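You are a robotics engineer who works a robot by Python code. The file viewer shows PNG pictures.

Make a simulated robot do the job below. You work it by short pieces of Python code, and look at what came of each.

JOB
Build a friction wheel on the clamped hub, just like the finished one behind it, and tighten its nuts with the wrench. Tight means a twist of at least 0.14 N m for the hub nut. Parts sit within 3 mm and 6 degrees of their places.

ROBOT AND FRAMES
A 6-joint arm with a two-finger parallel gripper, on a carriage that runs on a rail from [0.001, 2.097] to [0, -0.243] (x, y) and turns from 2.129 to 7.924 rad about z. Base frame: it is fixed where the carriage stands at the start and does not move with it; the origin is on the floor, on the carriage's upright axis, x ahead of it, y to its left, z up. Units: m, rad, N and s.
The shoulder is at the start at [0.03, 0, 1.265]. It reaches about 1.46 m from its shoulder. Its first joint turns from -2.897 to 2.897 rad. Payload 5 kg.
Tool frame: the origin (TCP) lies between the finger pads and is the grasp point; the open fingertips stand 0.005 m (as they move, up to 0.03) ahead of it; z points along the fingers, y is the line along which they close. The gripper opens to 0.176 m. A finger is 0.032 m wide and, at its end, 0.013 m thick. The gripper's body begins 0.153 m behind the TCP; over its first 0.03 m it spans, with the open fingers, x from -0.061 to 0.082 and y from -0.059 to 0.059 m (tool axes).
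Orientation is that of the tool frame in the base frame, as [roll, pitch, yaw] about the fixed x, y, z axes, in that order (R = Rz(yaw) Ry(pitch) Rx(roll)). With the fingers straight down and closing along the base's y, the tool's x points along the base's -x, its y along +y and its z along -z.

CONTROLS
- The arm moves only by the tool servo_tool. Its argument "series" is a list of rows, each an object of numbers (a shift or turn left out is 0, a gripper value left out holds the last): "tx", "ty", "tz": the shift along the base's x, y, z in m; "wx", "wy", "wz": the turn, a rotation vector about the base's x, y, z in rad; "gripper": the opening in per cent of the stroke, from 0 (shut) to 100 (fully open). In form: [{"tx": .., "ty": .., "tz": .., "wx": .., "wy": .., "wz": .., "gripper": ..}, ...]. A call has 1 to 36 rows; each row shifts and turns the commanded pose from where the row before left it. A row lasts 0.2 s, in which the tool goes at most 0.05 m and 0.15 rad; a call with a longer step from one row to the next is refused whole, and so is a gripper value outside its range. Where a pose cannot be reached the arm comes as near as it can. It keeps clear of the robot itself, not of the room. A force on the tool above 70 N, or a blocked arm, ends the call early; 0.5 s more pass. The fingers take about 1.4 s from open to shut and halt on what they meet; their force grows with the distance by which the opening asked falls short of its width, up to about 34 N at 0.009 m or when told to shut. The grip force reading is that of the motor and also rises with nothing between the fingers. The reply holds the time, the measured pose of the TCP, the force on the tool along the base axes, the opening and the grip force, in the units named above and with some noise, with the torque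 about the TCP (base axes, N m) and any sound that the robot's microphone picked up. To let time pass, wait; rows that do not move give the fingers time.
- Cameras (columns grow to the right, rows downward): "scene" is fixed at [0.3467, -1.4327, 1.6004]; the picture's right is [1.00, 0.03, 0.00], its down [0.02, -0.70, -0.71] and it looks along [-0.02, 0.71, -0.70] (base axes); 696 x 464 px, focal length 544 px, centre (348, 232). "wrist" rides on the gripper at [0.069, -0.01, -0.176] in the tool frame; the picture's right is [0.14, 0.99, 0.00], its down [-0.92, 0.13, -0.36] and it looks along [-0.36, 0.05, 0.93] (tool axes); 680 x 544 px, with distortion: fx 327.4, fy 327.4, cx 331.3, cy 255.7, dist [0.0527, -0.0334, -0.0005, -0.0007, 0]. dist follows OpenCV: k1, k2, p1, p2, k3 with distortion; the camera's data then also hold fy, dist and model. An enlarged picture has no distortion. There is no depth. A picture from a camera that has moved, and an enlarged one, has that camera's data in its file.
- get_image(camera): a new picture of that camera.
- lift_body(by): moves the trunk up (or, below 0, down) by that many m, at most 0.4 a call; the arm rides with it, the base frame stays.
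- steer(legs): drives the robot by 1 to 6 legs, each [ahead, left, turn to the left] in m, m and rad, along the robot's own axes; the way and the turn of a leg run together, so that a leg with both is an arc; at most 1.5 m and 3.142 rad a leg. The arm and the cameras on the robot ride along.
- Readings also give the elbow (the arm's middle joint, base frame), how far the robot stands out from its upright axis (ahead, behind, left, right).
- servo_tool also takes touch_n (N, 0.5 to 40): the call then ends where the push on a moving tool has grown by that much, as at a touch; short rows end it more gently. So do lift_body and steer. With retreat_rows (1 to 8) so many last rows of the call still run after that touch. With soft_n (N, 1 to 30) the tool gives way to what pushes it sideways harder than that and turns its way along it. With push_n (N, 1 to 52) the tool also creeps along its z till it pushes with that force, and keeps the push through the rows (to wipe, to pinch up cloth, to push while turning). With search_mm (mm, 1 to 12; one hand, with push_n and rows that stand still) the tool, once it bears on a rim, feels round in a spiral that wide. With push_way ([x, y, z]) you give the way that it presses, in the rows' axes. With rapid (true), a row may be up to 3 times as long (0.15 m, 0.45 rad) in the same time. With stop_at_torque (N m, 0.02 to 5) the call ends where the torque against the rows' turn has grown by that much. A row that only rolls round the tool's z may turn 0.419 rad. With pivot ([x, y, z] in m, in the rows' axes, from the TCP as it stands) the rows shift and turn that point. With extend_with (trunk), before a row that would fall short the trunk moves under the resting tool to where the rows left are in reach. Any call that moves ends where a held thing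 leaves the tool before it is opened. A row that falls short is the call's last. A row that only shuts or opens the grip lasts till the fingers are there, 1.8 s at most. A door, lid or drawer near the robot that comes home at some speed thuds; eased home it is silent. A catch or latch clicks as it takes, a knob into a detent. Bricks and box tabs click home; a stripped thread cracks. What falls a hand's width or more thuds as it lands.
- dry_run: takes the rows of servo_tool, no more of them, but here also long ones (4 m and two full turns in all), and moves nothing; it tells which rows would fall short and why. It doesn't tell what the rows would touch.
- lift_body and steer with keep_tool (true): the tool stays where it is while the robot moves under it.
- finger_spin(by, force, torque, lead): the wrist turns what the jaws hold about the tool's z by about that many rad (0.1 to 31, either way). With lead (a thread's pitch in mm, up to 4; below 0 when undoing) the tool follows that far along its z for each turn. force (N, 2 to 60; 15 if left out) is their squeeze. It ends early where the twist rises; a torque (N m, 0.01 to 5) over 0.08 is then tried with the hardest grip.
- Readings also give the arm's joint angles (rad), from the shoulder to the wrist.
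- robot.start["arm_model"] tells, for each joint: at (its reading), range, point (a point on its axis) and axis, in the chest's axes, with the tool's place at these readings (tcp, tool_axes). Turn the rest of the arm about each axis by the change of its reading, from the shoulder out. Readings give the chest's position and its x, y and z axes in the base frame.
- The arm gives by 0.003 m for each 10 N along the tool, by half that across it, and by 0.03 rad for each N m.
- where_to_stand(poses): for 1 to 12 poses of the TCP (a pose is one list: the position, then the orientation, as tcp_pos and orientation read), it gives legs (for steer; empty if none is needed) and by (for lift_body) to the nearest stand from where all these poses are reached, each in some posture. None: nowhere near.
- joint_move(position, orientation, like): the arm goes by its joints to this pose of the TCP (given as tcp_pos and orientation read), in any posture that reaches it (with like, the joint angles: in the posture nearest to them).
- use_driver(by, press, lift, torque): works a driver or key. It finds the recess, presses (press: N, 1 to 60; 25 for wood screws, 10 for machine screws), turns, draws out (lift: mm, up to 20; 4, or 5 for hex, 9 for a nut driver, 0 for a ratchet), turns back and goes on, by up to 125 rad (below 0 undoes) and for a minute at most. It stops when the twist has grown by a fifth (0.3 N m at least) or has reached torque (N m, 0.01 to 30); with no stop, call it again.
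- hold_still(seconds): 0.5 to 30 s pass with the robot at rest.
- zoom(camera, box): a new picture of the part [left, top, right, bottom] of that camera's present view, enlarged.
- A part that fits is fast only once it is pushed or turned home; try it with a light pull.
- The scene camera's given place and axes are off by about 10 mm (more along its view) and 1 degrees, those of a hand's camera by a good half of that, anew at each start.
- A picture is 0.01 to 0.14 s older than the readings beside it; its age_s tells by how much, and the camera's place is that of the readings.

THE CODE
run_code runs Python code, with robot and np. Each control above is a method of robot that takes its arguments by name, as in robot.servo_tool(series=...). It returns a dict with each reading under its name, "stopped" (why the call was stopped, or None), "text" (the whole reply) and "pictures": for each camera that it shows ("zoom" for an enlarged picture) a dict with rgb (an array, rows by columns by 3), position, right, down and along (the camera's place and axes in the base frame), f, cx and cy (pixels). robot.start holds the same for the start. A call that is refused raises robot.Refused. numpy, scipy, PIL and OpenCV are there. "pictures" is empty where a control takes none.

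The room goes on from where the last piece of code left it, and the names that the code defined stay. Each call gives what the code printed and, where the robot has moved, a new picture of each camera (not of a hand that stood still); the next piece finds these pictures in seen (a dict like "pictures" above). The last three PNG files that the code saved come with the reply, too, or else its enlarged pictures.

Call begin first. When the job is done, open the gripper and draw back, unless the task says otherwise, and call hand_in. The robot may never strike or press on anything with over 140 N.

Request:
begin()

```text
The code runs in /workdir/runs/start0.
t: 0.0
tcp_pos: [-0.0853, -0.6452, 1.1644]
orientation: [-3.141, 0.001, -3.142]
ft_force: [-0.2, -0.9, 0.5]
ft_torque: [-0.03, 0.05, 0.03]
opening: 0.1759
gripper_force: 0.1
joint angles: [1.747, 0.445, 0.0, 2.005, 0.0, 0.689, -1.747]
elbow: [-0.0266, -0.3169, 1.8278]
trunk travel left (down, up): [-0.232, 0.118]
robot x, y, heading: [-0.0014, -0.0014, 0.002]
stands out: [0.247, 0.247, 2.327, 0.765]
chest position: [-0.0001, -0.0002, 1.2655]
chest axes: [[1.0, 0.0, 0.0], [0.0, 1.0, 0.0], [0.0, 0.0, 1.0]]
at 0 s; pictures: scene, wrist
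```

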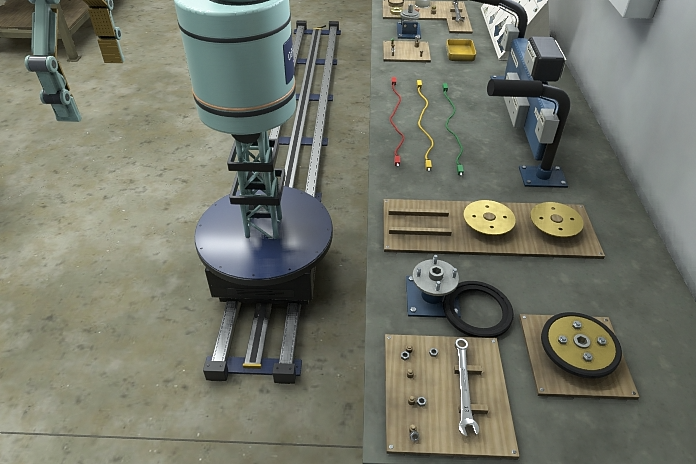

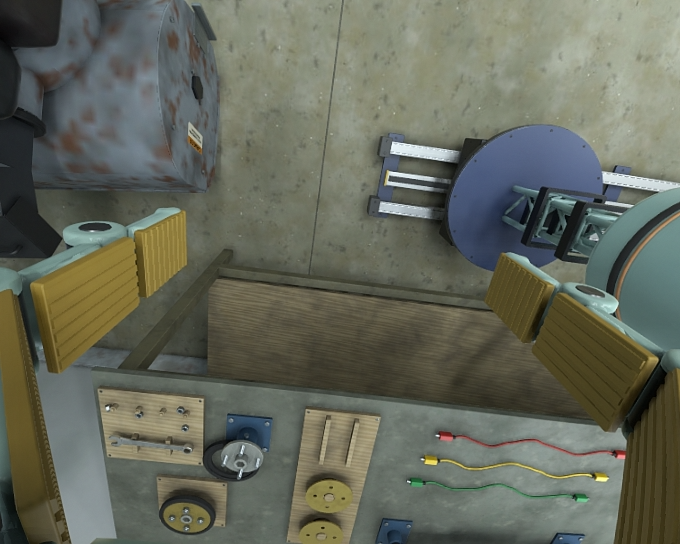

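```python
print(robot.start.keys())
print(robot.start['text'])
print(robot.start['arm_model'])
for k,v in robot.start['pictures'].items():
    print(k, {a:b for a,b in v.items() if a!='rgb'})
z1=robot.zoom(camera='scene', box=[375,240,535,350])
z2=robot.zoom(camera='scene', box=[375,325,535,464])
z3=robot.zoom(camera='scene', box=[515,300,655,405])
```

```text
dict_keys(['stopped', 'text', 't', 'tcp_pos', 'orientation', 'ft_force', 'ft_torque', 'opening', 'gripper_force', 'joint angles', 'elbow', 'trunk travel left (down, up)', 'robot x, y, heading', 'stands out', 'chest position', 'chest axes', 'pictures', 'arm_model'])
t: 0.0
tcp_pos: [-0.0853, -0.6452, 1.1644]
orientation: [-3.141, 0.001, -3.142]
ft_force: [-0.2, -0.9, 0.5]
ft_torque: [-0.03, 0.05, 0.03]
opening: 0.1759
gripper_force: 0.1
joint angles: [1.747, 0.445, 0.0, 2.005, 0.0, 0.689, -1.747]
elbow: [-0.0266, -0.3169, 1.8278]
trunk travel left (down, up): [-0.232, 0.118]
robot x, y, heading: [-0.0014, -0.0014, 0.002]
stands out: [0.247, 0.247, 2.327, 0.765]
chest position: [-0.0001, -0.0002, 1.2655]
chest axes: [[1.0, 0.0, 0.0], [0.0, 1.0, 0.0], [0.0, 0.0, 1.0]]
{'at': [1.7469, 0.44593, 0.0, 2.00608, 0.0, 0.68958, -1.7469], 'range': [[-2.86234, 2.86234], [-1.46608, 2.05949], [0.0, 0.0], [0.03491, 2.56563], [-2.86234, 2.86234], [-2.00713, 2.00713], [-3.00197, 3.00197]], 'point': [[0.03, 0.0, -0.178], [0.03, 0.0, 0.0], [0.0153, -0.0828, 0.1758], [-0.0262, -0.3158, 0.5667], [-0.049, -0.4443, 0.4792], [-0.0847, -0.6446, 0.2324], [-0.0847, -0.6446, 0.1624]], 'axis': [[0.0, 0.0, -1.0], [0.9845, -0.1751, 0.0], [0.0, 0.0, 0.0], [0.9845, -0.1751, 0.0], [-0.1114, -0.6264, -0.7715], [0.9846, -0.1751, 0.0], [0.0, 0.0, -1.0]], 'slides': [False, False, False, False, False, False, False], 'tcp': [-0.0847, -0.6446, -0.1006], 'tool_axes':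 [[-1.0, 0.0, 0.0], [0.0, 1.0, 0.0], [0.0, 0.0, -1.0]]}
scene {'position': array([ 0.3467, -1.4327,  1.6004]), 'right': array([0.9994, 0.0346, 0.    ]), 'down': array([ 0.0242, -0.6987, -0.715 ]), 'along': array([-0.0248,  0.7146, -0.6991]), 'f': 543.7, 'cx': 348.0, 'cy': 232.0, 'age_s': 0.118}
wrist {'position': array([-0.154 , -0.6536,  1.3412]), 'right': array([-0.1388,  0.9903,  0.0015]), 'down': array([0.923 , 0.1289, 0.3626]), 'along': array([ 0.3588,  0.0518, -0.9319]), 'f': 327.4, 'cx': 331.3, 'cy': 255.7, 'fy': 327.4, 'dist': array([ 0.0527, -0.0334, -0.0005, -0.0007,  0.    ]), 'model': 'radial', 'age_s': 0.039}
at 0 s; pictures: 002_zoom.png, 003_zoom.png, 004_zoom.png
```

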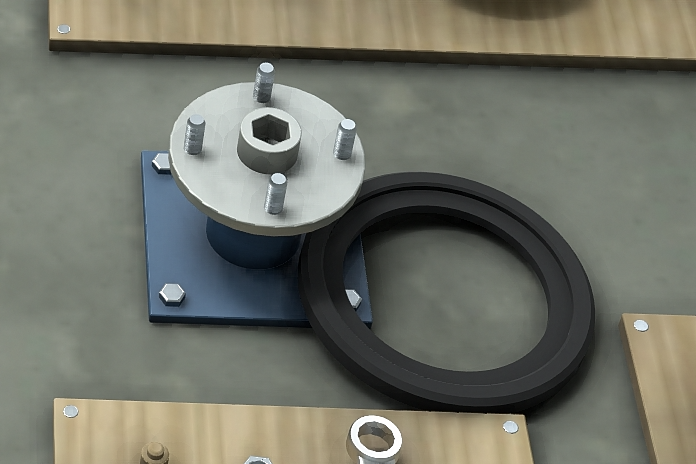

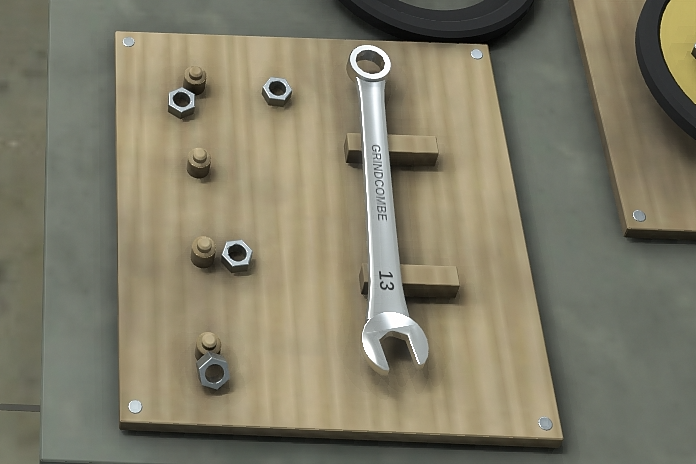

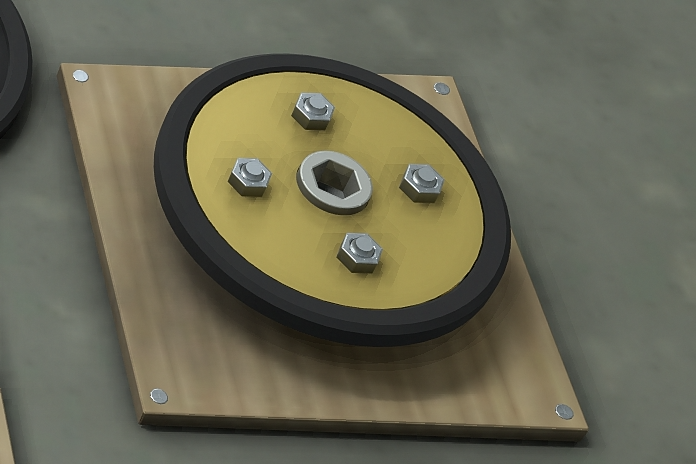

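```python
z1=robot.zoom(camera='scene', box=[375,180,615,270])
z2=robot.zoom(camera='scene', box=[455,185,605,255])
z3=robot.zoom(camera='scene', box=[360,0,560,130])
```

```text
at 0 s; pictures: 005_zoom.png, 006_zoom.png, 007_zoom.png
```

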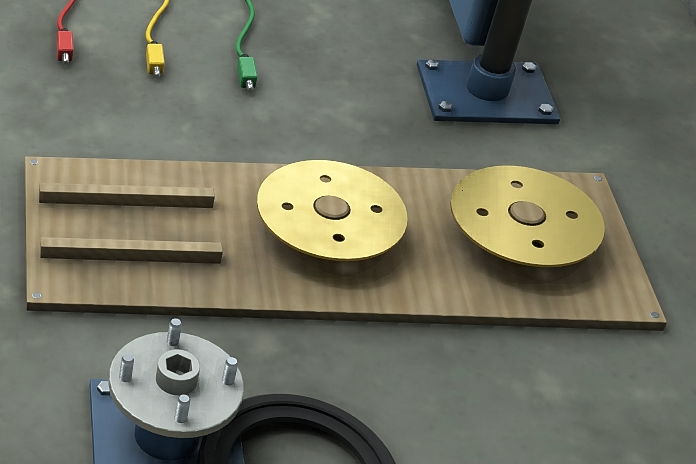

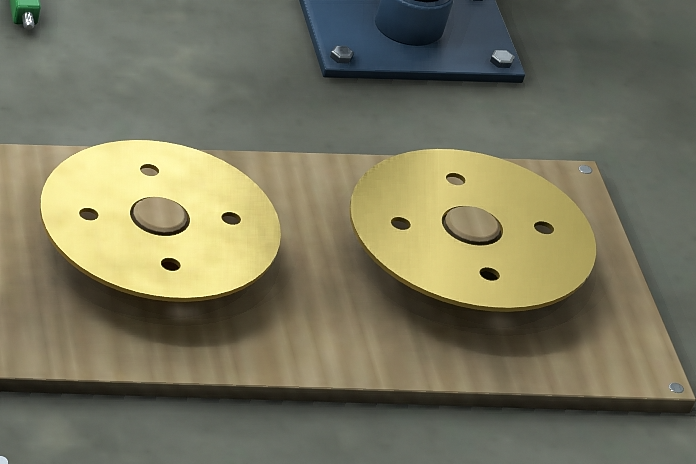

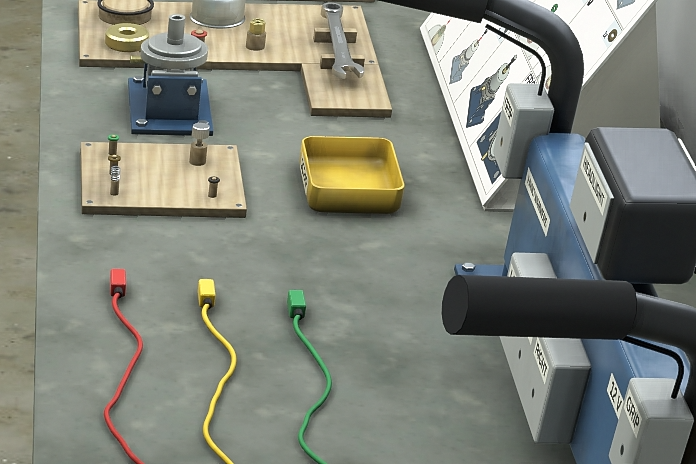

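```python
import cv2, json, pickle, time
from scipy.spatial.transform import Rotation as Rot
from scipy.optimize import least_squares
from PIL import Image, ImageDraw
np.set_printoptions(precision=4, suppress=True, linewidth=150)
S={'last':robot.start}
def Rm(o): return Rot.from_euler('xyz',o).as_matrix()
def Rdown(yaw_deg=0):  # fingers down, turned about base z by yaw from start pose
    return Rot.from_euler('z',yaw_deg,degrees=True).as_matrix()@np.diag([-1.,1,-1])
def ray(pic,u,v):
    if 'dist' in pic and pic['dist'] is not None:
        K=np.array([[pic['f'],0,pic['cx']],[0,pic.get('fy',pic['f']),pic['cy']],[0,0,1]])
        x,y=cv2.undistortPoints(np.array([[[u,v]]],float),K,np.array(pic['dist'],float))[0,0]
    else:
        x,y=(u-pic['cx'])/pic['f'],(v-pic['cy'])/pic['f']
    d=pic['along']+x*pic['right']+y*pic['down']
    return np.array(pic['position']),d/np.linalg.norm(d)
def onz(pic,u,v,z):
    p,d=ray(pic,u,v); return p+d*(z-p[2])/d[2]
def tri(rays):
    A=np.zeros((3,3));b=np.zeros(3)
    for p,d in rays:
        M=np.eye(3)-np.outer(d,d);A+=M;b+=M@p
    X=np.linalg.solve(A,b)
    return X,[float(np.linalg.norm(np.cross(X-p,d))) for p,d in rays]
sc=robot.start['pictures']['scene'];wr=robot.start['pictures']['wrist']
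for n,a,b in [('hub',(437,269),(242,459)),('plate1',(489,216),(329,497)),('plate2',(557,219),(321,537)),('model',(582,341),(186,517)),('board c',(386,336),(205,398)),('board c2',(388,453),(97,388)),('board c3',(519,456),(107,458))]:
    print(n,tri([ray(sc,*a),ray(wr,*b)]))
for n,a in [('handle end',(492,87)),('handle bend',(565,100))]:
    print(n,[onz(sc,*a,z) for z in (1.0,1.1,1.2)])
r=robot.dry_run(series=[{'tx':0.55,'ty':-0.12,'tz':0}]);print(r['text'])
```

```text
hub (array([ 0.4929, -0.7503,  0.8531]), [0.008970993389755166, 0.008970993389755422])
plate1 (array([ 0.6256, -0.5556,  0.8192]), [0.014660306290550413, 0.014660306290550444])
plate2 (array([ 0.7709, -0.5559,  0.8177]), [0.01631120683779682, 0.016311206837796893])
model (array([ 0.7341, -0.8779,  0.825 ]), [0.012043183316194228, 0.01204318331619393])
board c (array([ 0.4048, -0.8521,  0.7878]), [0.014515219202229188, 0.014515219202229172])
board c2 (array([ 0.4041, -1.0695,  0.7922]), [0.012791676909266738, 0.0127916769092668])
board c3 (array([ 0.6009, -1.0662,  0.7951]), [0.014557526019620872, 0.014557526019621073])
handle end [array([ 0.6224, -0.3579,  1.    ]), array([ 0.5765, -0.5369,  1.1   ]), array([ 0.5305, -0.716 ,  1.2   ])]
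handle bend [array([ 0.7674, -0.4067,  1.    ]), array([ 0.6973, -0.5776,  1.1   ]), array([ 0.6272, -0.7485,  1.2   ])]
every row is in reach
at 0 s; pictures: scene, wrist
```

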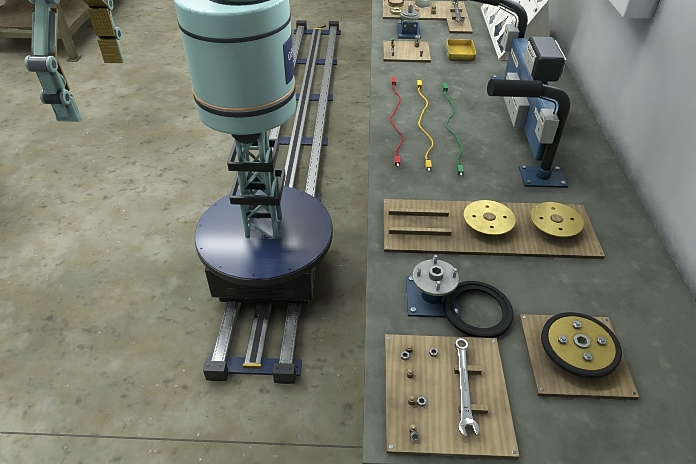

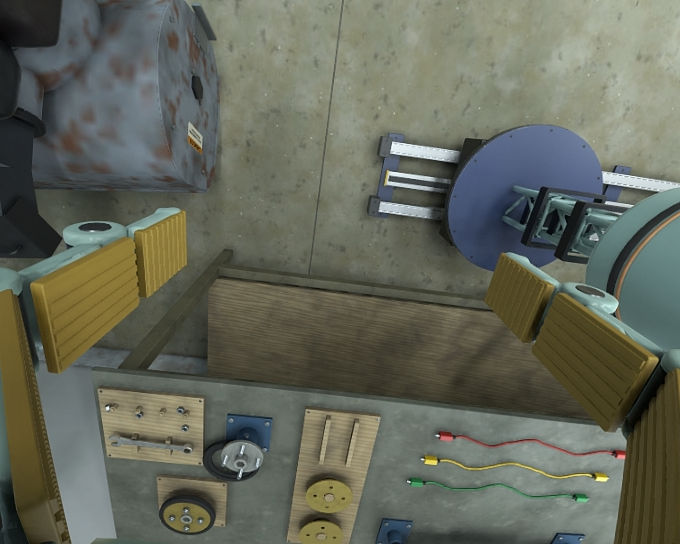

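```python
def upd(r):
    if 'tcp_pos' in r: S['last']=r
    return r
def pose():
    r=S['last']; return np.array(r['tcp_pos'],float),Rm(r['orientation'])
S['cp'],S['cR']=pose()
def brief(r):
    print('t',r.get('t'),'pos',np.array(r['tcp_pos']),'ori',np.array(r['orientation']),'F',np.array(r['ft_force']),'T',np.array(r['ft_torque']),'open',r['opening'],'gf',r['gripper_force'],'stopped',r['stopped'])
def mkrows(dp,w,step=0.04,astep=0.12,grip=None,n=None):
    if n is None: n=max(1,int(np.ceil(np.linalg.norm(dp)/step)),int(np.ceil(np.linalg.norm(w)/astep)))
    rows=[]
    for i in range(n):
        d=dict(tx=float(dp[0]/n),ty=float(dp[1]/n),tz=float(dp[2]/n),wx=float(w[0]/n),wy=float(w[1]/n),wz=float(w[2]/n))
        if grip is not None: d['gripper']=float(grip)
        rows.append(d)
    return rows
def goto(p=None,R=None,step=0.04,astep=0.12,grip=None,quiet=False,**kw):
    p0,R0=pose()
    p=p0 if p is None else np.array(p,float); R=R0 if R is None else R
    w=Rot.from_matrix(R@R0.T).as_rotvec()
    rows=mkrows(p-p0,w,step,astep,grip)
    for i in range(0,len(rows),36):
        r=upd(robot.servo_tool(series=rows[i:i+36],**kw))
        if r['stopped']: break
    if not quiet: brief(r)
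    return r
r=goto([0.45,-0.78,1.1644],Rdown(0))
r=goto([0.47,-0.78,1.03],Rdown(0))
print(r['text'])
```

```text
t 3.3 pos [ 0.4506 -0.7795  1.1637] ori [ 3.136 -0.012  3.141] F [ 0.3 -0.4  0.9] T [ 0.01 -0.1   0.01] open 0.1759 gf 0.1 stopped None
t 4.7 pos [ 0.4705 -0.7804  1.029 ] ori [-3.137  0.01   3.141] F [ 0.   1.  -0.1] T [-0.03  0.05  0.  ] open 0.1755 gf 0.1 stopped None
t: 4.7
tcp_pos: [0.4705, -0.7804, 1.029]
orientation: [-3.137, 0.01, 3.141]
ft_force: [0.0, 1.0, -0.1]
ft_torque: [-0.03, 0.05, 0.0]
opening: 0.1755
gripper_force: 0.1
joint angles: [1.059, 0.859, 0.0, 1.477, 0.009, 0.798, -1.065]
elbow: [0.2844, -0.4532, 1.6552]
joints allow a turn about the tool's z of: [4.014, -1.92]
trunk travel left (down, up): [-0.232, 0.118]
robot x, y, heading: [-0.0014, -0.0014, 0.002]
stands out: [0.533, 0.247, 2.327, 0.899]
chest position: [0.0001, -0.0004, 1.2655]
chest axes: [[1.0, 0.0, -0.0002], [0.0, 1.0, 0.0002], [0.0002, -0.0002, 1.0]]
at 5 s; pictures: scene, wrist
```

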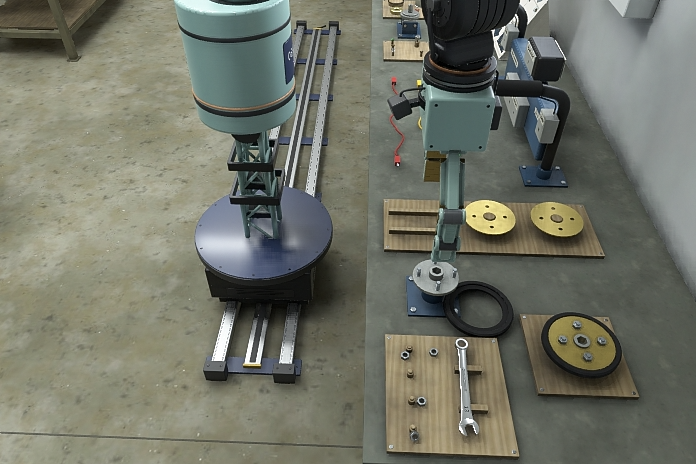

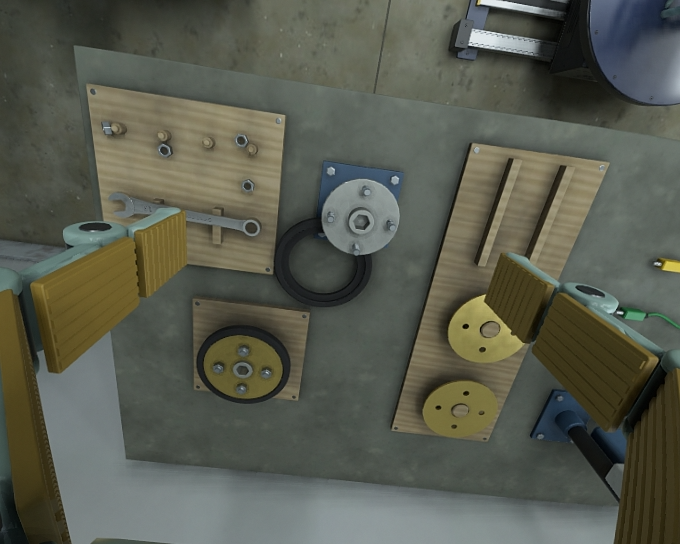

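```python
z1=robot.zoom(camera='wrist', box=[260,150,420,315])
z2=robot.zoom(camera='wrist', box=[80,90,290,260])
z3=robot.zoom(camera='wrist', box=[180,305,310,415])
for z in (z1,z2,z3):
    print({a:(b if a!='rgb' else b.shape) for a,b in z['pictures']['zoom'].items()})
print(z1.keys())
print({a:(b if a!='rgb' else b.shape) for a,b in seen['wrist'].items()})
```

```text
{'position': array([ 0.4003, -0.7875,  1.2063]), 'right': array([-0.137 ,  0.9905, -0.0054]), 'down': array([0.9195, 0.1293, 0.3712]), 'along': array([ 0.3685,  0.046 , -0.9285]), 'f': 1086.0, 'cx': 311.0, 'cy': 348.6, 'age_s': 0.029, 'rgb': (545, 680, 3)}
{'position': array([ 0.4003, -0.7875,  1.2063]), 'right': array([-0.137 ,  0.9905, -0.0054]), 'down': array([0.9195, 0.1293, 0.3712]), 'along': array([ 0.3685,  0.046 , -0.9285]), 'f': 1062.5, 'cx': 805.6, 'cy': 531.1, 'age_s': 0.029, 'rgb': (545, 680, 3)}
{'position': array([ 0.4003, -0.7875,  1.2063]), 'right': array([-0.137 ,  0.9905, -0.0054]), 'down': array([0.9195, 0.1293, 0.3712]), 'along': array([ 0.3685,  0.046 , -0.9285]), 'f': 1638.7, 'cx': 767.1, 'cy': -244.4, 'age_s': 0.029, 'rgb': (545, 680, 3)}
dict_keys(['stopped', 'text', '3.32 times; it has an f, cx and cy of its own', 'pictures'])
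{'position': array([ 0.4003, -0.7875,  1.2063]), 'right': array([-0.137 ,  0.9905, -0.0054]), 'down': array([0.9195, 0.1293, 0.3712]), 'along': array([ 0.3685,  0.046 , -0.9285]), 'f': 327.4, 'cx': 331.3, 'cy': 255.7, 'fy': 327.4, 'dist': array([ 0.0527, -0.0334, -0.0005, -0.0007,  0.    ]), 'model': 'radial', 'age_s': 0.029, 'rgb': (544, 680, 3)}
at 5 s; pictures: 013_zoom.png, 014_zoom.png, 015_zoom.png
```

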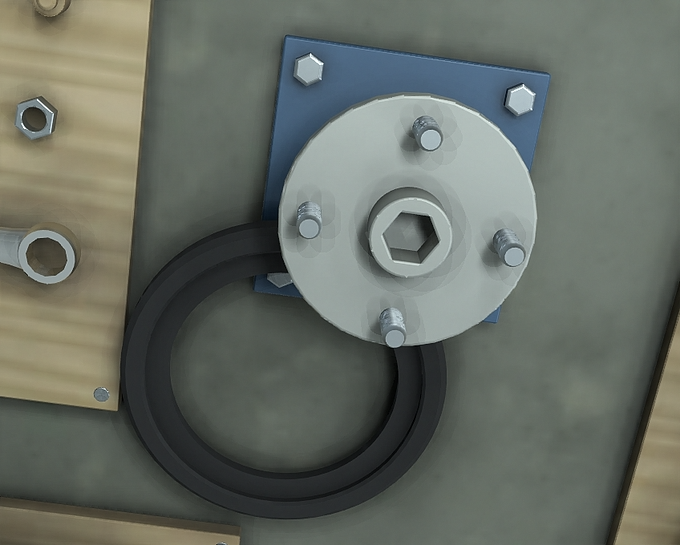

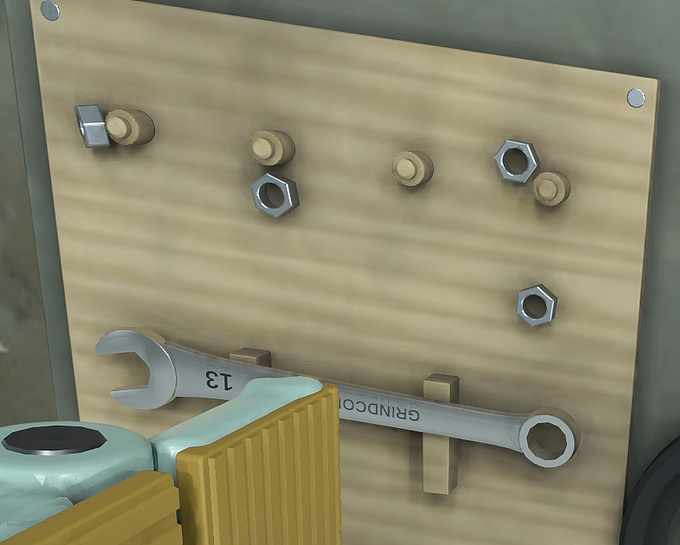

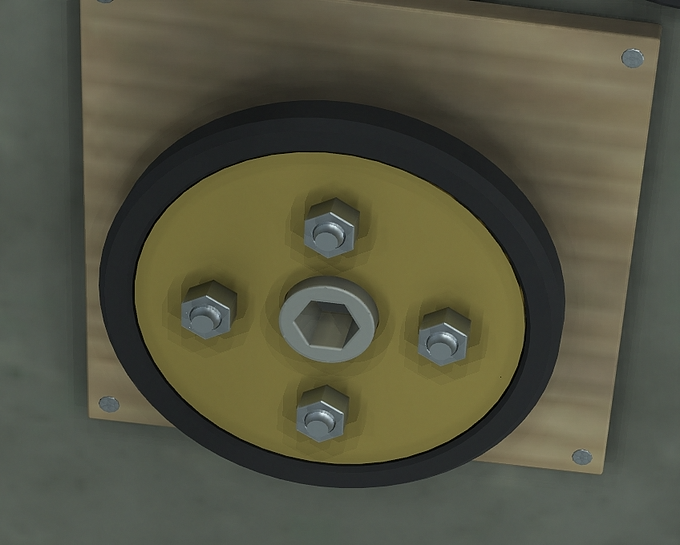

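```python
t0=time.time()
for i in range(4):
    r=upd(robot.hold_still(seconds=0.5)); brief(r)
    g=robot.get_image(camera='wrist'); p=g['pictures']['wrist']; print(p['position'],p['right'],p['along'])
print(time.time()-t0)
t0=time.time()
z=robot.zoom(camera='wrist',box=[300,200,400,280]);print(time.time()-t0, z['text'])
print(g['text'])
```

```text
t 5.2 pos [ 0.4702 -0.7805  1.0295] ori [-3.136  0.01   3.14 ] F [ 0.6  0.3 -0.3] T [-0.02 -0.02 -0.02] open 0.1759 gf 0.0 stopped None
[ 0.3998 -0.7873  1.2067] [-0.137   0.9905 -0.0069] [ 0.3695  0.0447 -0.9281]
t 5.7 pos [ 0.4702 -0.7805  1.0295] ori [-3.136  0.01   3.14 ] F [-0.2 -0.3  1. ] T [ 0.02 -0.01 -0.01] open 0.1759 gf 0.1 stopped None
[ 0.3998 -0.7873  1.2067] [-0.1371  0.9905 -0.0069] [ 0.3695  0.0448 -0.9281]
t 6.2 pos [ 0.4702 -0.7805  1.0295] ori [-3.136  0.01   3.14 ] F [-0.7 -0.3  0.3] T [ 0.02  0.01 -0.01] open 0.1759 gf 0.1 stopped None
[ 0.3998 -0.7873  1.2067] [-0.1371  0.9905 -0.0068] [ 0.3695  0.0448 -0.9281]
t 6.8 pos [ 0.4702 -0.7805  1.0295] ori [-3.136  0.01   3.14 ] F [ 0.2  0.2 -0.6] T [ 0.01 -0.01  0.05] open 0.1759 gf 0.1 stopped None
[ 0.3998 -0.7873  1.2067] [-0.1371  0.9905 -0.0068] [ 0.3695  0.0448 -0.9281]
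4.657043218612671
0.7605602741241455 6.81 times; it has an f, cx and cy of its own
taken
at 7 s; pictures: scene, wrist, 024_zoom.png
```

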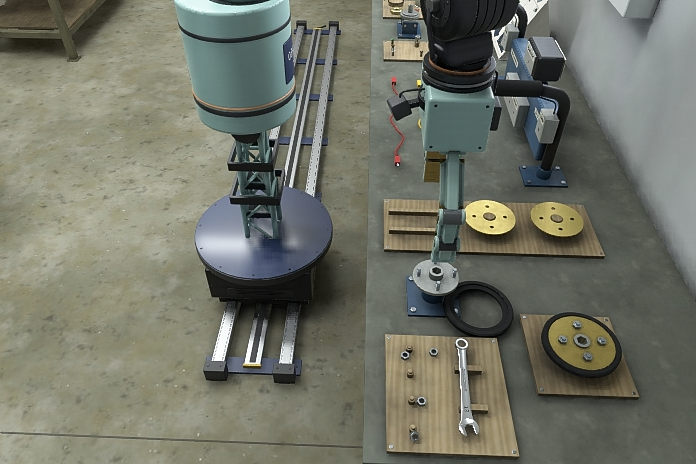

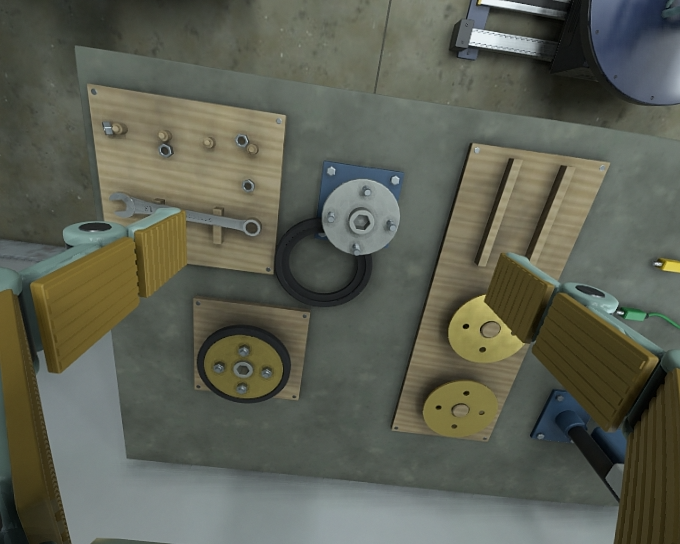

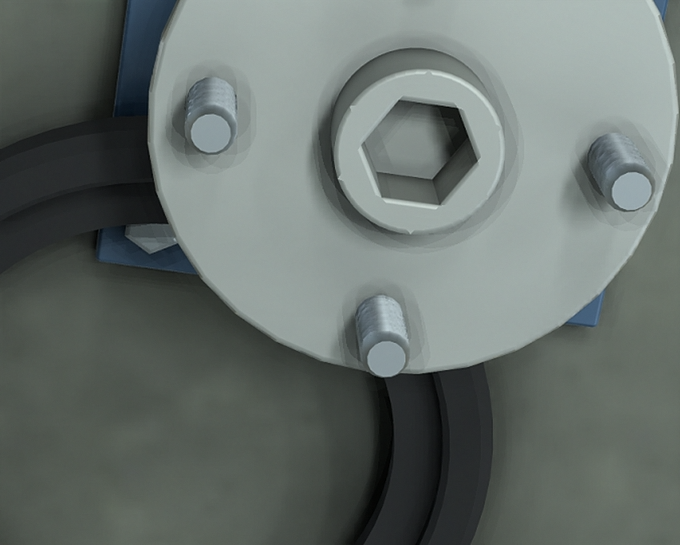

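```python
CAL={'w':np.zeros(3),'t':np.zeros(3)}
def camRP(pic,cal=None):
    cal=CAL if cal is None else cal
    R=np.c_[pic['right'],pic['down'],pic['along']]
    U,_,Vt=np.linalg.svd(R);R=U@Vt
    return R@Rot.from_rotvec(cal['w']).as_matrix(), np.array(pic['position'])+R@cal['t']
def proj(pic,X,cal=None):
    R,p=camRP(pic,cal); X=np.atleast_2d(X); c=(X-p)@R
    x=c[:,0]/c[:,2];y=c[:,1]/c[:,2]
    if pic.get('dist') is not None:
        k1,k2,p1,p2,k3=pic['dist'];r2=x*x+y*y;f=1+k1*r2+k2*r2*r2+k3*r2**3
        x,y=x*f+2*p1*x*y+p2*(r2+2*x*x),y*f+p1*(r2+2*y*y)+2*p2*x*y
    return np.c_[pic['cx']+pic['f']*x,pic['cy']+pic.get('fy',pic['f'])*y]
def wray(pic,u,v,cal=None):
    R,p=camRP(pic,cal)
    if pic.get('dist') is not None:
        K=np.array([[pic['f'],0,pic['cx']],[0,pic.get('fy',pic['f']),pic['cy']],[0,0,1]])
        x,y=cv2.undistortPoints(np.array([[[u,v]]],float),K,np.array(pic['dist'],float))[0,0]
    else: x,y=(u-pic['cx'])/pic['f'],(v-pic['cy'])/pic['f']
    d=R@np.array([x,y,1.]);return p,d/np.linalg.norm(d)
def wz(pic,u,v,z,cal=None):
    p,d=wray(pic,u,v,cal);return p+d*(z-p[2])/d[2]
def wimg(): return robot.get_image(camera='wrist')['pictures']['wrist']
def zoomat(X,mag=6,pic=None):
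    pic=wimg() if pic is None else pic
    u,v=proj(pic,X)[0];hw=340/mag;hh=272/mag
    u=np.clip(u,hw,680-hw);v=np.clip(v,hh,544-hh)
    return robot.zoom(camera='wrist',box=[float(u-hw),float(v-hh),float(u+hw),float(v+hh)])['pictures']['zoom']
def save(img,name): Image.fromarray(img).save(name)
w=wimg()
SCR={}
for n,uv in dict(a1=(93,92),a2=(278,121),a3=(268,270),b1=(196,303),b2=(306,316),b3=(199,388),b4=(296,397),c1=(476,150),c2=(602,167),c3=(397,428),c4=(485,437)).items():
    SCR[n]=wz(w,*uv,0.79);print(n,SCR[n])
def detect_screw(z,X,win=0.014):
    u,v=proj(z,X)[0];R,p=camRP(z);dist=(X-p)@R[:,2];ppm=z['f']/dist
    im=cv2.GaussianBlur(z['rgb'].astype(np.float32),(0,0),1.0)
    s=(im[...,2]-im[...,0])/(im.sum(2)/3+1)
    m=(s>-0.05).astype(np.uint8)
    m=cv2.morphologyEx(m,cv2.MORPH_OPEN,np.ones((3,3),np.uint8))
    n,lab,st,ce=cv2.connectedComponentsWithStats(m)
    best=None
    for i in range(1,n):
        a=st[i,4]/ppm**2*1e6;d=np.hypot(ce[i,0]-u,ce[i,1]-v)/ppm
        if 12<a<55 and d<win and st[i,4]>0.62*st[i,2]*st[i,3] and (best is None or d<best[0]): best=(d,ce[i]+0.5,a)
    return best
OBS=[]
def calview(tag):
    w=wimg();tiles=[]
    for n,X in SCR.items():
        u,v=proj(w,X)[0];R,p=camRP(w)
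        c=(X-p)@R
        if not(30<u<650 and 25<v<520) or c[2]<0.05 or np.hypot(c[0],c[1])/c[2]>1.15: continue
        z=zoomat(X,5,w);b=detect_screw(z,X)
        if b is None: continue
        OBS.append((tag,n,{k:v for k,v in z.items() if k!='rgb'},b[1]))
        im=np.pad(z['rgb'],((50,50),(50,50),(0,0)));cu,cv_=np.round(b[1]).astype(int)+50
        t=im[cv_-40:cv_+40,cu-40:cu+40].copy();cv2.drawMarker(t,(40,40),(255,0,0),0,8,1);tiles.append(t)
    print(tag,len(tiles),[o[1] for o in OBS if o[0]==tag])
    return tiles
T=calview('v0');save(np.hstack(T),'t.png')
```

```text
a1 [ 0.4065 -1.0601  0.79  ]
a2 [ 0.4064 -0.8521  0.79  ]
a3 [ 0.5993 -0.8516  0.79  ]
b1 [ 0.6661 -0.9508  0.79  ]
b2 [ 0.6661 -0.791   0.79  ]
b3 [ 0.8238 -0.9472  0.79  ]
b4 [ 0.8215 -0.7902  0.79  ]
c1 [ 0.4064 -0.6142  0.79  ]
c2 [ 0.4056 -0.4588  0.79  ]
c3 [ 0.8642 -0.6124  0.79  ]
c4 [ 0.8612 -0.4595  0.79  ]
v0 11 ['a1', 'a2', 'a3', 'b1', 'b2', 'b3', 'b4', 'c1', 'c2', 'c3', 'c4']
at 7 s; pictures: t.png
```

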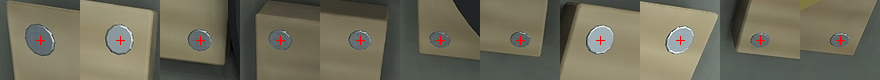

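```python
S['cp']=np.array([0.47,-0.78,1.03])+ (np.array([0.45,-0.78,1.1644])-np.array([0.4506,-0.7795,1.1637])); S['cR']=Rot.from_rotvec([0,0.012,0]).as_matrix()@Rdown(0)
def sync():
    S['cp'],S['cR']=pose()
def goto(p=None,R=None,step=0.04,astep=0.12,grip=None,quiet=False,n=None,tail=0,**kw):
    p0,R0=S['cp'],S['cR']
    p=p0 if p is None else np.array(p,float); R=R0 if R is None else R
    w=Rot.from_matrix(R@R0.T).as_rotvec()
    rows=mkrows(p-p0,w,step,astep,grip,n)+[{'tx':0.0}]*tail
    for i in range(0,len(rows),36):
        r=upd(robot.servo_tool(series=rows[i:i+36],**kw))
        if r['stopped']: break
    if r['stopped'] or any(k in kw for k in ('soft_n','push_n')): sync()
    else: S['cp'],S['cR']=p.copy(),R.copy()
    if not quiet: brief(r)
    return r
def settle(s=0.5):
    return upd(robot.hold_still(seconds=s))
def tilt(v,R): return Rot.from_rotvec(v,degrees=True).as_matrix()@R
TT=[]
for tag,p,R in [('v1',[0.55,-0.85,0.98],Rdown(0)),('v2',[0.55,-0.80,1.0],Rdown(-85)),('v3',[0.55,-0.80,1.0],Rdown(-170))]:
    goto(p,R);r=settle(0.7);brief(r);T=calview(tag);TT+=T
save(np.hstack(TT[:16]),'t.png')
```

```text
t 7.8 pos [ 0.55   -0.8484  0.981 ] ori [3.135 0.013 3.141] F [ 0.3  0.1 -0.1] T [-0.03 -0.03  0.04] open 0.1759 gf 0.2 stopped None
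t 8.5 pos [ 0.55   -0.8484  0.9805] ori [-3.14   0.023 -3.141] F [-0.2  0.1  0.9] T [0.02 0.01 0.02] open 0.1759 gf 0.0 stopped None
v1 9 ['a2', 'a3', 'b1', 'b2', 'b3', 'b4', 'c1', 'c3', 'c4']
t 11.5 pos [ 0.5496 -0.7992  0.9989] ori [-3.138  0.027  1.651] F [-0.1  0.2  0.5] T [0.   0.01 0.  ] open 0.1759 gf 0.1 stopped None
t 12.2 pos [ 0.5495 -0.7992  0.9987] ori [-3.139  0.019  1.657] F [ 0.1  0.2 -0.3] T [-0.01 -0.02 -0.01] open 0.1759 gf 0.0 stopped None
v2 7 ['a1', 'a2', 'a3', 'b1', 'b2', 'b3', 'b4']
t 15.2 pos [ 0.5493 -0.7995  0.9986] ori [-3.134  0.023  0.172] F [0.4 0.8 0.1] T [ 0.03 -0.01  0.01] open 0.1759 gf 0.0 stopped None
t 15.9 pos [ 0.5497 -0.7993  0.9987] ori [-3.135  0.025  0.178] F [-1.1 -0.6 -0.4] T [-0.04 -0.01  0.03] open 0.1759 gf 0.0 stopped None
v3 0 []
at 16 s; pictures: scene, wrist, t.png
```

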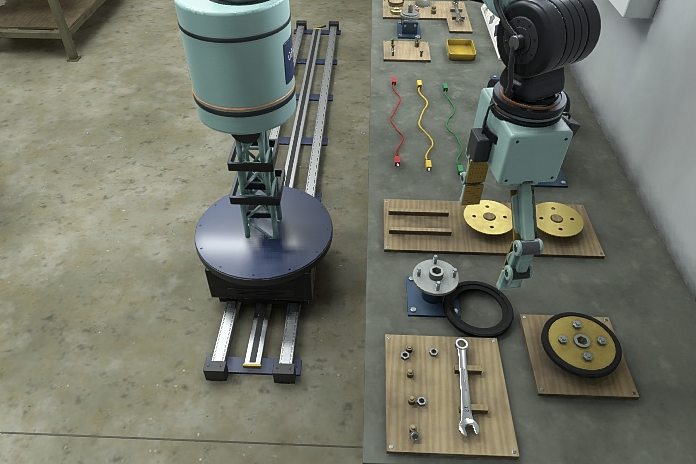

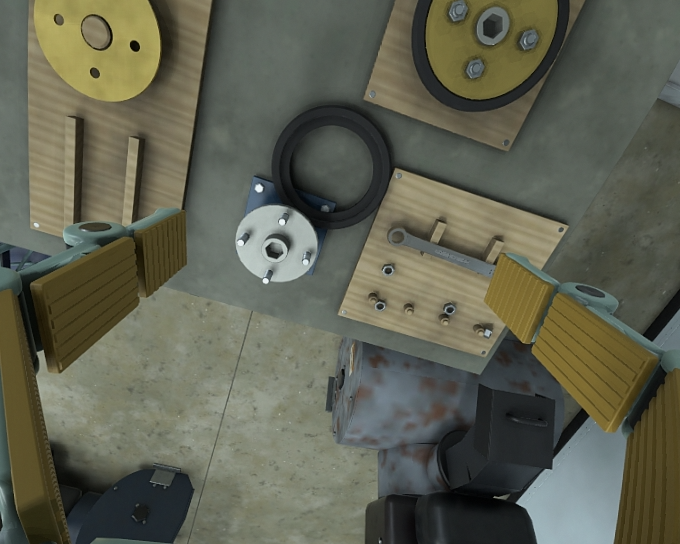

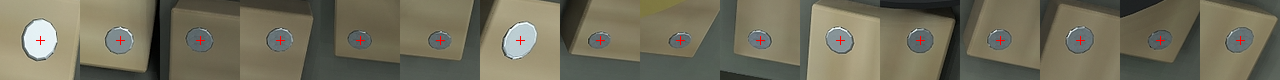

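```python
S['cR']=Rm([np.pi,0.024,np.pi-np.radians(170)])
def bundle():
    names=sorted(set(o[1] for o in OBS))
    x0=np.r_[CAL['w'],CAL['t'],np.concatenate([SCR[n] for n in names])]
    def res(x):
        cal={'w':x[:3],'t':x[3:6]};P=x[6:].reshape(-1,3);out=[]
        for tag,n,z,uv in OBS:
            X=P[names.index(n)];R,p=camRP(z,cal);d=(X-p)@R[:,2]
            out+=list((proj(z,X,cal)[0]-uv)/z['f']*d*1000)
        out+=list(x[:3]/0.02*0.1)+list(x[3:6]/0.008*0.1)+list((P[:,2]-P[:,2].mean())*100)
        return np.array(out)
    s=least_squares(res,x0,loss='soft_l1',f_scale=0.3,x_scale=0.001)
    CAL['w']=s.x[:3];CAL['t']=s.x[3:6]
    for i,n in enumerate(names): SCR[n]=s.x[6+3*i:9+3*i]
    e=s.fun[:2*len(OBS)].reshape(-1,2)
    print('cal',CAL,'rms mm',np.sqrt((e**2).sum(1).mean()))
    for tag in sorted(set(o[0] for o in OBS)):
        ii=[i for i,o in enumerate(OBS) if o[0]==tag];print(tag,len(ii),'mean',e[ii].mean(0),'rms',np.sqrt((e[ii]**2).sum(1).mean()))
    for n in names: print(n,SCR[n])
bundle()
T=calview('v3');save(np.hstack(T),'t.png')
bundle()
```

```text
cal {'w': array([ 0.0008, -0.003 ,  0.006 ]), 't': array([-0.0054, -0.0067,  0.0178])} rms mm 0.21978804795698362
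v0 11 mean [ 0.0268 -0.0621] rms 0.18209344301839434
v1 9 mean [-0.0375  0.0877] rms 0.28838552862660133
v2 7 mean [ 0.002  -0.0133] rms 0.16520509447505882
a1 [ 0.4048 -1.0489  0.7952]
a2 [ 0.4064 -0.8529  0.7963]
a3 [ 0.5867 -0.8541  0.7966]
b1 [ 0.6497 -0.9452  0.7966]
b2 [ 0.6509 -0.7999  0.7964]
b3 [ 0.7952 -0.9463  0.7963]
b4 [ 0.7969 -0.8009  0.7958]
c1 [ 0.4081 -0.6286  0.7945]
c2 [ 0.4093 -0.4831  0.7958]
c3 [ 0.838  -0.6327  0.7956]
c4 [ 0.8401 -0.4861  0.7946]
v3 6 ['a1', 'a2', 'a3', 'b1', 'b2', 'c2']
cal {'w': array([ 0.0002, -0.002 ,  0.0031]), 't': array([-0.0055, -0.0184,  0.0448])} rms mm 0.20471178213839603
v0 11 mean [ 0.0443 -0.0926] rms 0.2112652460238786
v1 9 mean [-0.0138  0.1016] rms 0.27625097981373026
v2 7 mean [-0.0255  0.0572] rms 0.13947552753339013
v3 6 mean [-0.015  -0.0425] rms 0.10720674230733848
a1 [ 0.4051 -1.0495  0.7654]
a2 [ 0.4061 -0.8534  0.766 ]
a3 [ 0.5868 -0.8542  0.7664]
b1 [ 0.6503 -0.9453  0.7664]
b2 [ 0.651  -0.7996  0.7662]
b3 [ 0.7964 -0.946   0.766 ]
b4 [ 0.7975 -0.8002  0.7656]
c1 [ 0.4071 -0.6288  0.7644]
c2 [ 0.4078 -0.484   0.7666]
c3 [ 0.838  -0.6315  0.7656]
c4 [ 0.8396 -0.4847  0.7646]
at 16 s; pictures: t.png
```

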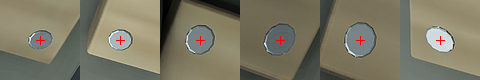

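```python
# reset the unobservable height to a neutral guess
Rn=np.array([[0.14,0.99,0],[-0.92,0.13,-0.36],[-0.36,0.05,0.93]])
dz=0.045;CAL['t']=CAL['t']-dz*Rn[:,2]
for n in SCR: SCR[n]=SCR[n]+[0,0,dz]
print(CAL)
TT=[]
for tag,p,R in [('v4',[0.55,-0.82,1.0],tilt([20,0,0],Rdown(-90))),('v5',[0.55,-0.82,1.0],tilt([-20,0,0],Rdown(-30)))]:
    goto(p,R);r=settle(1.0);brief(r);T=calview(tag);TT+=T
    bundle()
save(np.hstack(TT[:16]),'t.png')
```

```text
{'w': array([ 0.0002, -0.002 ,  0.0031]), 't': array([-0.0055, -0.0022,  0.0029])}
t 18.8 pos [ 0.5505 -0.8205  0.9982] ori [-3.136 -0.346  1.575] F [-0.4 -0.1 -0.3] T [0.03 0.05 0.  ] open 0.1759 gf 0.0 stopped None
t 19.8 pos [ 0.5505 -0.8203  0.9986] ori [-3.131 -0.347  1.572] F [0.2 0.2 0.1] T [-0.01  0.02 -0.03] open 0.1759 gf 0.0 stopped None
v4 9 ['a1', 'a2', 'a3', 'b1', 'b2', 'b3', 'b4', 'c1', 'c3']
cal {'w': array([ 0.0045, -0.0016,  0.0001]), 't': array([-0.0056,  0.0006,  0.0027])} rms mm 0.9786316494632488
v0 11 mean [-0.1512 -0.298 ] rms 0.4644193896418727
v1 9 mean [0.1562 0.1698] rms 0.37348112821426055
v2 7 mean [-0.2586  0.0098] rms 0.5150442231115582
v3 6 mean [-0.541   0.1413] rms 0.6600674646335923
v4 9 mean [1.7647 0.0767] rms 1.8893054388660415
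a1 [ 0.4059 -1.05    0.8106]
a2 [ 0.4063 -0.8538  0.8121]
a3 [ 0.5869 -0.8539  0.8122]
b1 [ 0.6505 -0.9446  0.8121]
b2 [ 0.651  -0.7992  0.8117]
b3 [ 0.7951 -0.9444  0.8124]
b4 [ 0.7958 -0.7993  0.8118]
c1 [ 0.4067 -0.6301  0.8128]
c2 [ 0.4072 -0.4847  0.8128]
c3 [ 0.8353 -0.631   0.8116]
c4 [ 0.8384 -0.4838  0.8091]
t 22.7 pos [ 0.5494 -0.8197  0.9996] ori [-2.833  0.176  2.645] F [-0.2 -0.7 -0.3] T [-0.02  0.01  0.01] open 0.1759 gf 0.1 stopped None
t 23.7 pos [ 0.5495 -0.8197  0.9993] ori [-2.834  0.173  2.642] F [-0.4  0.4  0.6] T [0.   0.   0.02] open 0.1759 gf 0.1 stopped None
v5 7 ['a1', 'a2', 'a3', 'b1', 'b2', 'b3', 'b4']
cal {'w': array([ 0.0034, -0.0022,  0.003 ]), 't': array([-0.0055,  0.0006,  0.0011])} rms mm 0.9742819761379595
v0 11 mean [-0.1663 -0.2694] rms 0.41637060938104514
v1 9 mean [-0.0215  0.1327] rms 0.3418306528426757
v2 7 mean [-0.3862  0.2369] rms 0.6634644891667829
v3 6 mean [-0.5144  0.214 ] rms 0.6520766142992114
v4 9 mean [ 1.9215 -0.118 ] rms 2.028961109692503
v5 7 mean [ 0.265  -0.0486] rms 0.3526900645481944
a1 [ 0.4048 -1.0502  0.8117]
a2 [ 0.4059 -0.8535  0.813 ]
a3 [ 0.5869 -0.8542  0.8131]
b1 [ 0.6504 -0.9453  0.813 ]
b2 [ 0.6512 -0.7996  0.8126]
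b3 [ 0.7945 -0.9452  0.8142]
b4 [ 0.7959 -0.8002  0.8135]
c1 [ 0.4071 -0.6299  0.8142]
c2 [ 0.4079 -0.4837  0.8135]
c3 [ 0.8347 -0.6325  0.8142]
c4 [ 0.8388 -0.485   0.8114]
at 24 s; pictures: scene, wrist, t.png
```

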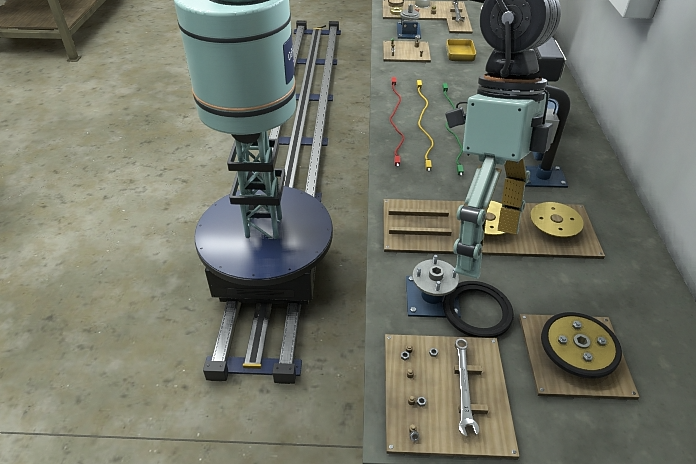

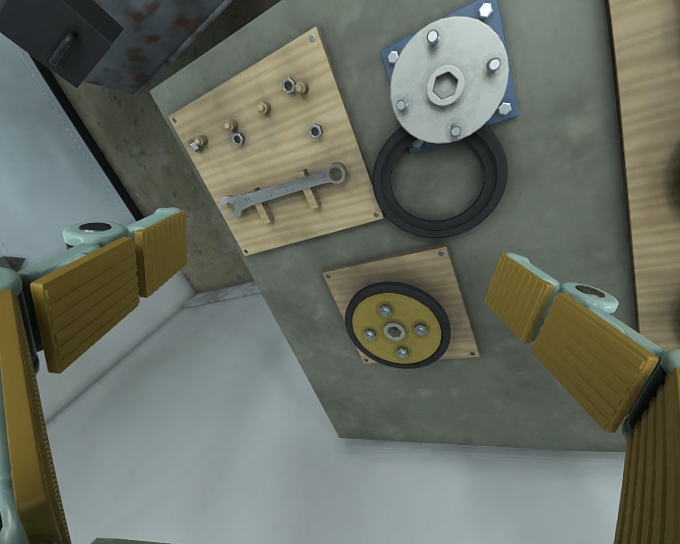

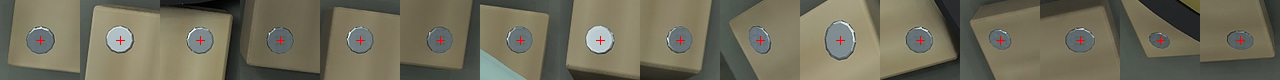

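```python
def pnp_view(tag):
    oo=[o for o in OBS if o[0]==tag]
    def res(x):
        cal={'w':CAL['w']+x[:3],'t':CAL['t']+x[3:]};out=[]
        for _,n,z,uv in oo:
            R,p=camRP(z,cal);d=(SCR[n]-p)@R[:,2];out+=list((proj(z,SCR[n],cal)[0]-uv)/z['f']*d*1000)
        return np.array(out)
    s=least_squares(res,np.zeros(6),x_scale=0.001);return s.x,np.sqrt((s.fun**2).mean())
for tag in ['v0','v1','v2','v3','v4','v5']:
    print(tag,pnp_view(tag))
for o in OBS:
    if o[0] in('v4','v5'): print(o[0],o[1],o[2]['position'],o[2]['right'],o[2]['age_s'])
for i in range(6):
    r=settle(0.5);print(r['t'],r['tcp_pos'],r['orientation'],r['joint angles'])
```

```text
v0 (array([-0.0005, -0.0006, -0.0003,  0.0001, -0.0005,  0.0003]), np.float64(0.14878961910494293))
v1 (array([ 0.0005,  0.0009, -0.0001, -0.0005,  0.0003, -0.0003]), np.float64(0.15640730604805606))
v2 (array([-0.0033, -0.0042, -0.0004,  0.0017, -0.001 ,  0.0008]), np.float64(0.1093527060232112))
v3 (array([-0.0066, -0.0008, -0.0002, -0.0001, -0.0025,  0.    ]), np.float64(0.09743483544086783))
v4 (array([-0.0055, -0.0023,  0.0004,  0.003 , -0.0024,  0.0002]), np.float64(0.20144075529808667))
v5 (array([ 0.0002,  0.0013,  0.0002, -0.0003, -0.    ,  0.0004]), np.float64(0.07253265037452566))
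v4 a1 [ 0.5401 -0.8142  1.1894] [0.9903 0.1336 0.0383] 0.04
v4 a2 [ 0.5401 -0.8142  1.1894] [0.9903 0.1336 0.0383] 0.04
v4 a3 [ 0.5401 -0.8142  1.1894] [0.9903 0.1336 0.0383] 0.04
v4 b1 [ 0.5401 -0.8142  1.1894] [0.9903 0.1336 0.0383] 0.04
v4 b2 [ 0.5401 -0.8142  1.1894] [0.9903 0.1336 0.0383] 0.04
v4 b3 [ 0.5401 -0.8142  1.1894] [0.9903 0.1336 0.0383] 0.04
v4 b4 [ 0.5401 -0.8142  1.1894] [0.9903 0.1336 0.0383] 0.04
v4 c1 [ 0.5401 -0.8142  1.1894] [0.9903 0.1336 0.0383] 0.04
v4 c3 [ 0.5401 -0.8142  1.1894] [0.9903 0.1336 0.0383] 0.04
v5 a1 [ 0.4856 -0.7348  1.1568] [ 0.379   0.8682 -0.3205] 0.034
v5 a2 [ 0.4856 -0.7348  1.1568] [ 0.379   0.8682 -0.3205] 0.034
v5 a3 [ 0.4856 -0.7348  1.1568] [ 0.379   0.8682 -0.3205] 0.034
v5 b1 [ 0.4856 -0.7348  1.1568] [ 0.379   0.8682 -0.3205] 0.034
v5 b2 [ 0.4856 -0.7348  1.1568] [ 0.379   0.8682 -0.3205] 0.034
v5 b3 [ 0.4856 -0.7348  1.1568] [ 0.379   0.8682 -0.3205] 0.034
v5 b4 [ 0.4856 -0.7348  1.1568] [ 0.379   0.8682 -0.3205] 0.034
24.2 [0.5495, -0.8197, 0.9994] [-2.834, 0.173, 2.642] [0.935, 0.892, 0.0, 1.534, -0.468, 0.473, -0.016]
24.7 [0.5495, -0.8197, 0.9993] [-2.834, 0.173, 2.642] [0.935, 0.892, 0.0, 1.534, -0.468, 0.473, -0.016]
25.2 [0.5495, -0.8197, 0.9993] [-2.834, 0.173, 2.642] [0.935, 0.892, 0.0, 1.534, -0.468, 0.473, -0.016]
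25.7 [0.5495, -0.8197, 0.9993] [-2.834, 0.173, 2.642] [0.935, 0.892, 0.0, 1.534, -0.468, 0.473, -0.016]
26.2 [0.5495, -0.8197, 0.9993] [-2.834, 0.173, 2.642] [0.935, 0.892, 0.0, 1.534, -0.468, 0.473, -0.016]
26.7 [0.5495, -0.8197, 0.9993] [-2.834, 0.173, 2.642] [0.935, 0.892, 0.0, 1.534, -0.468, 0.473, -0.016]
at 27 s; pictures: scene, wrist
```

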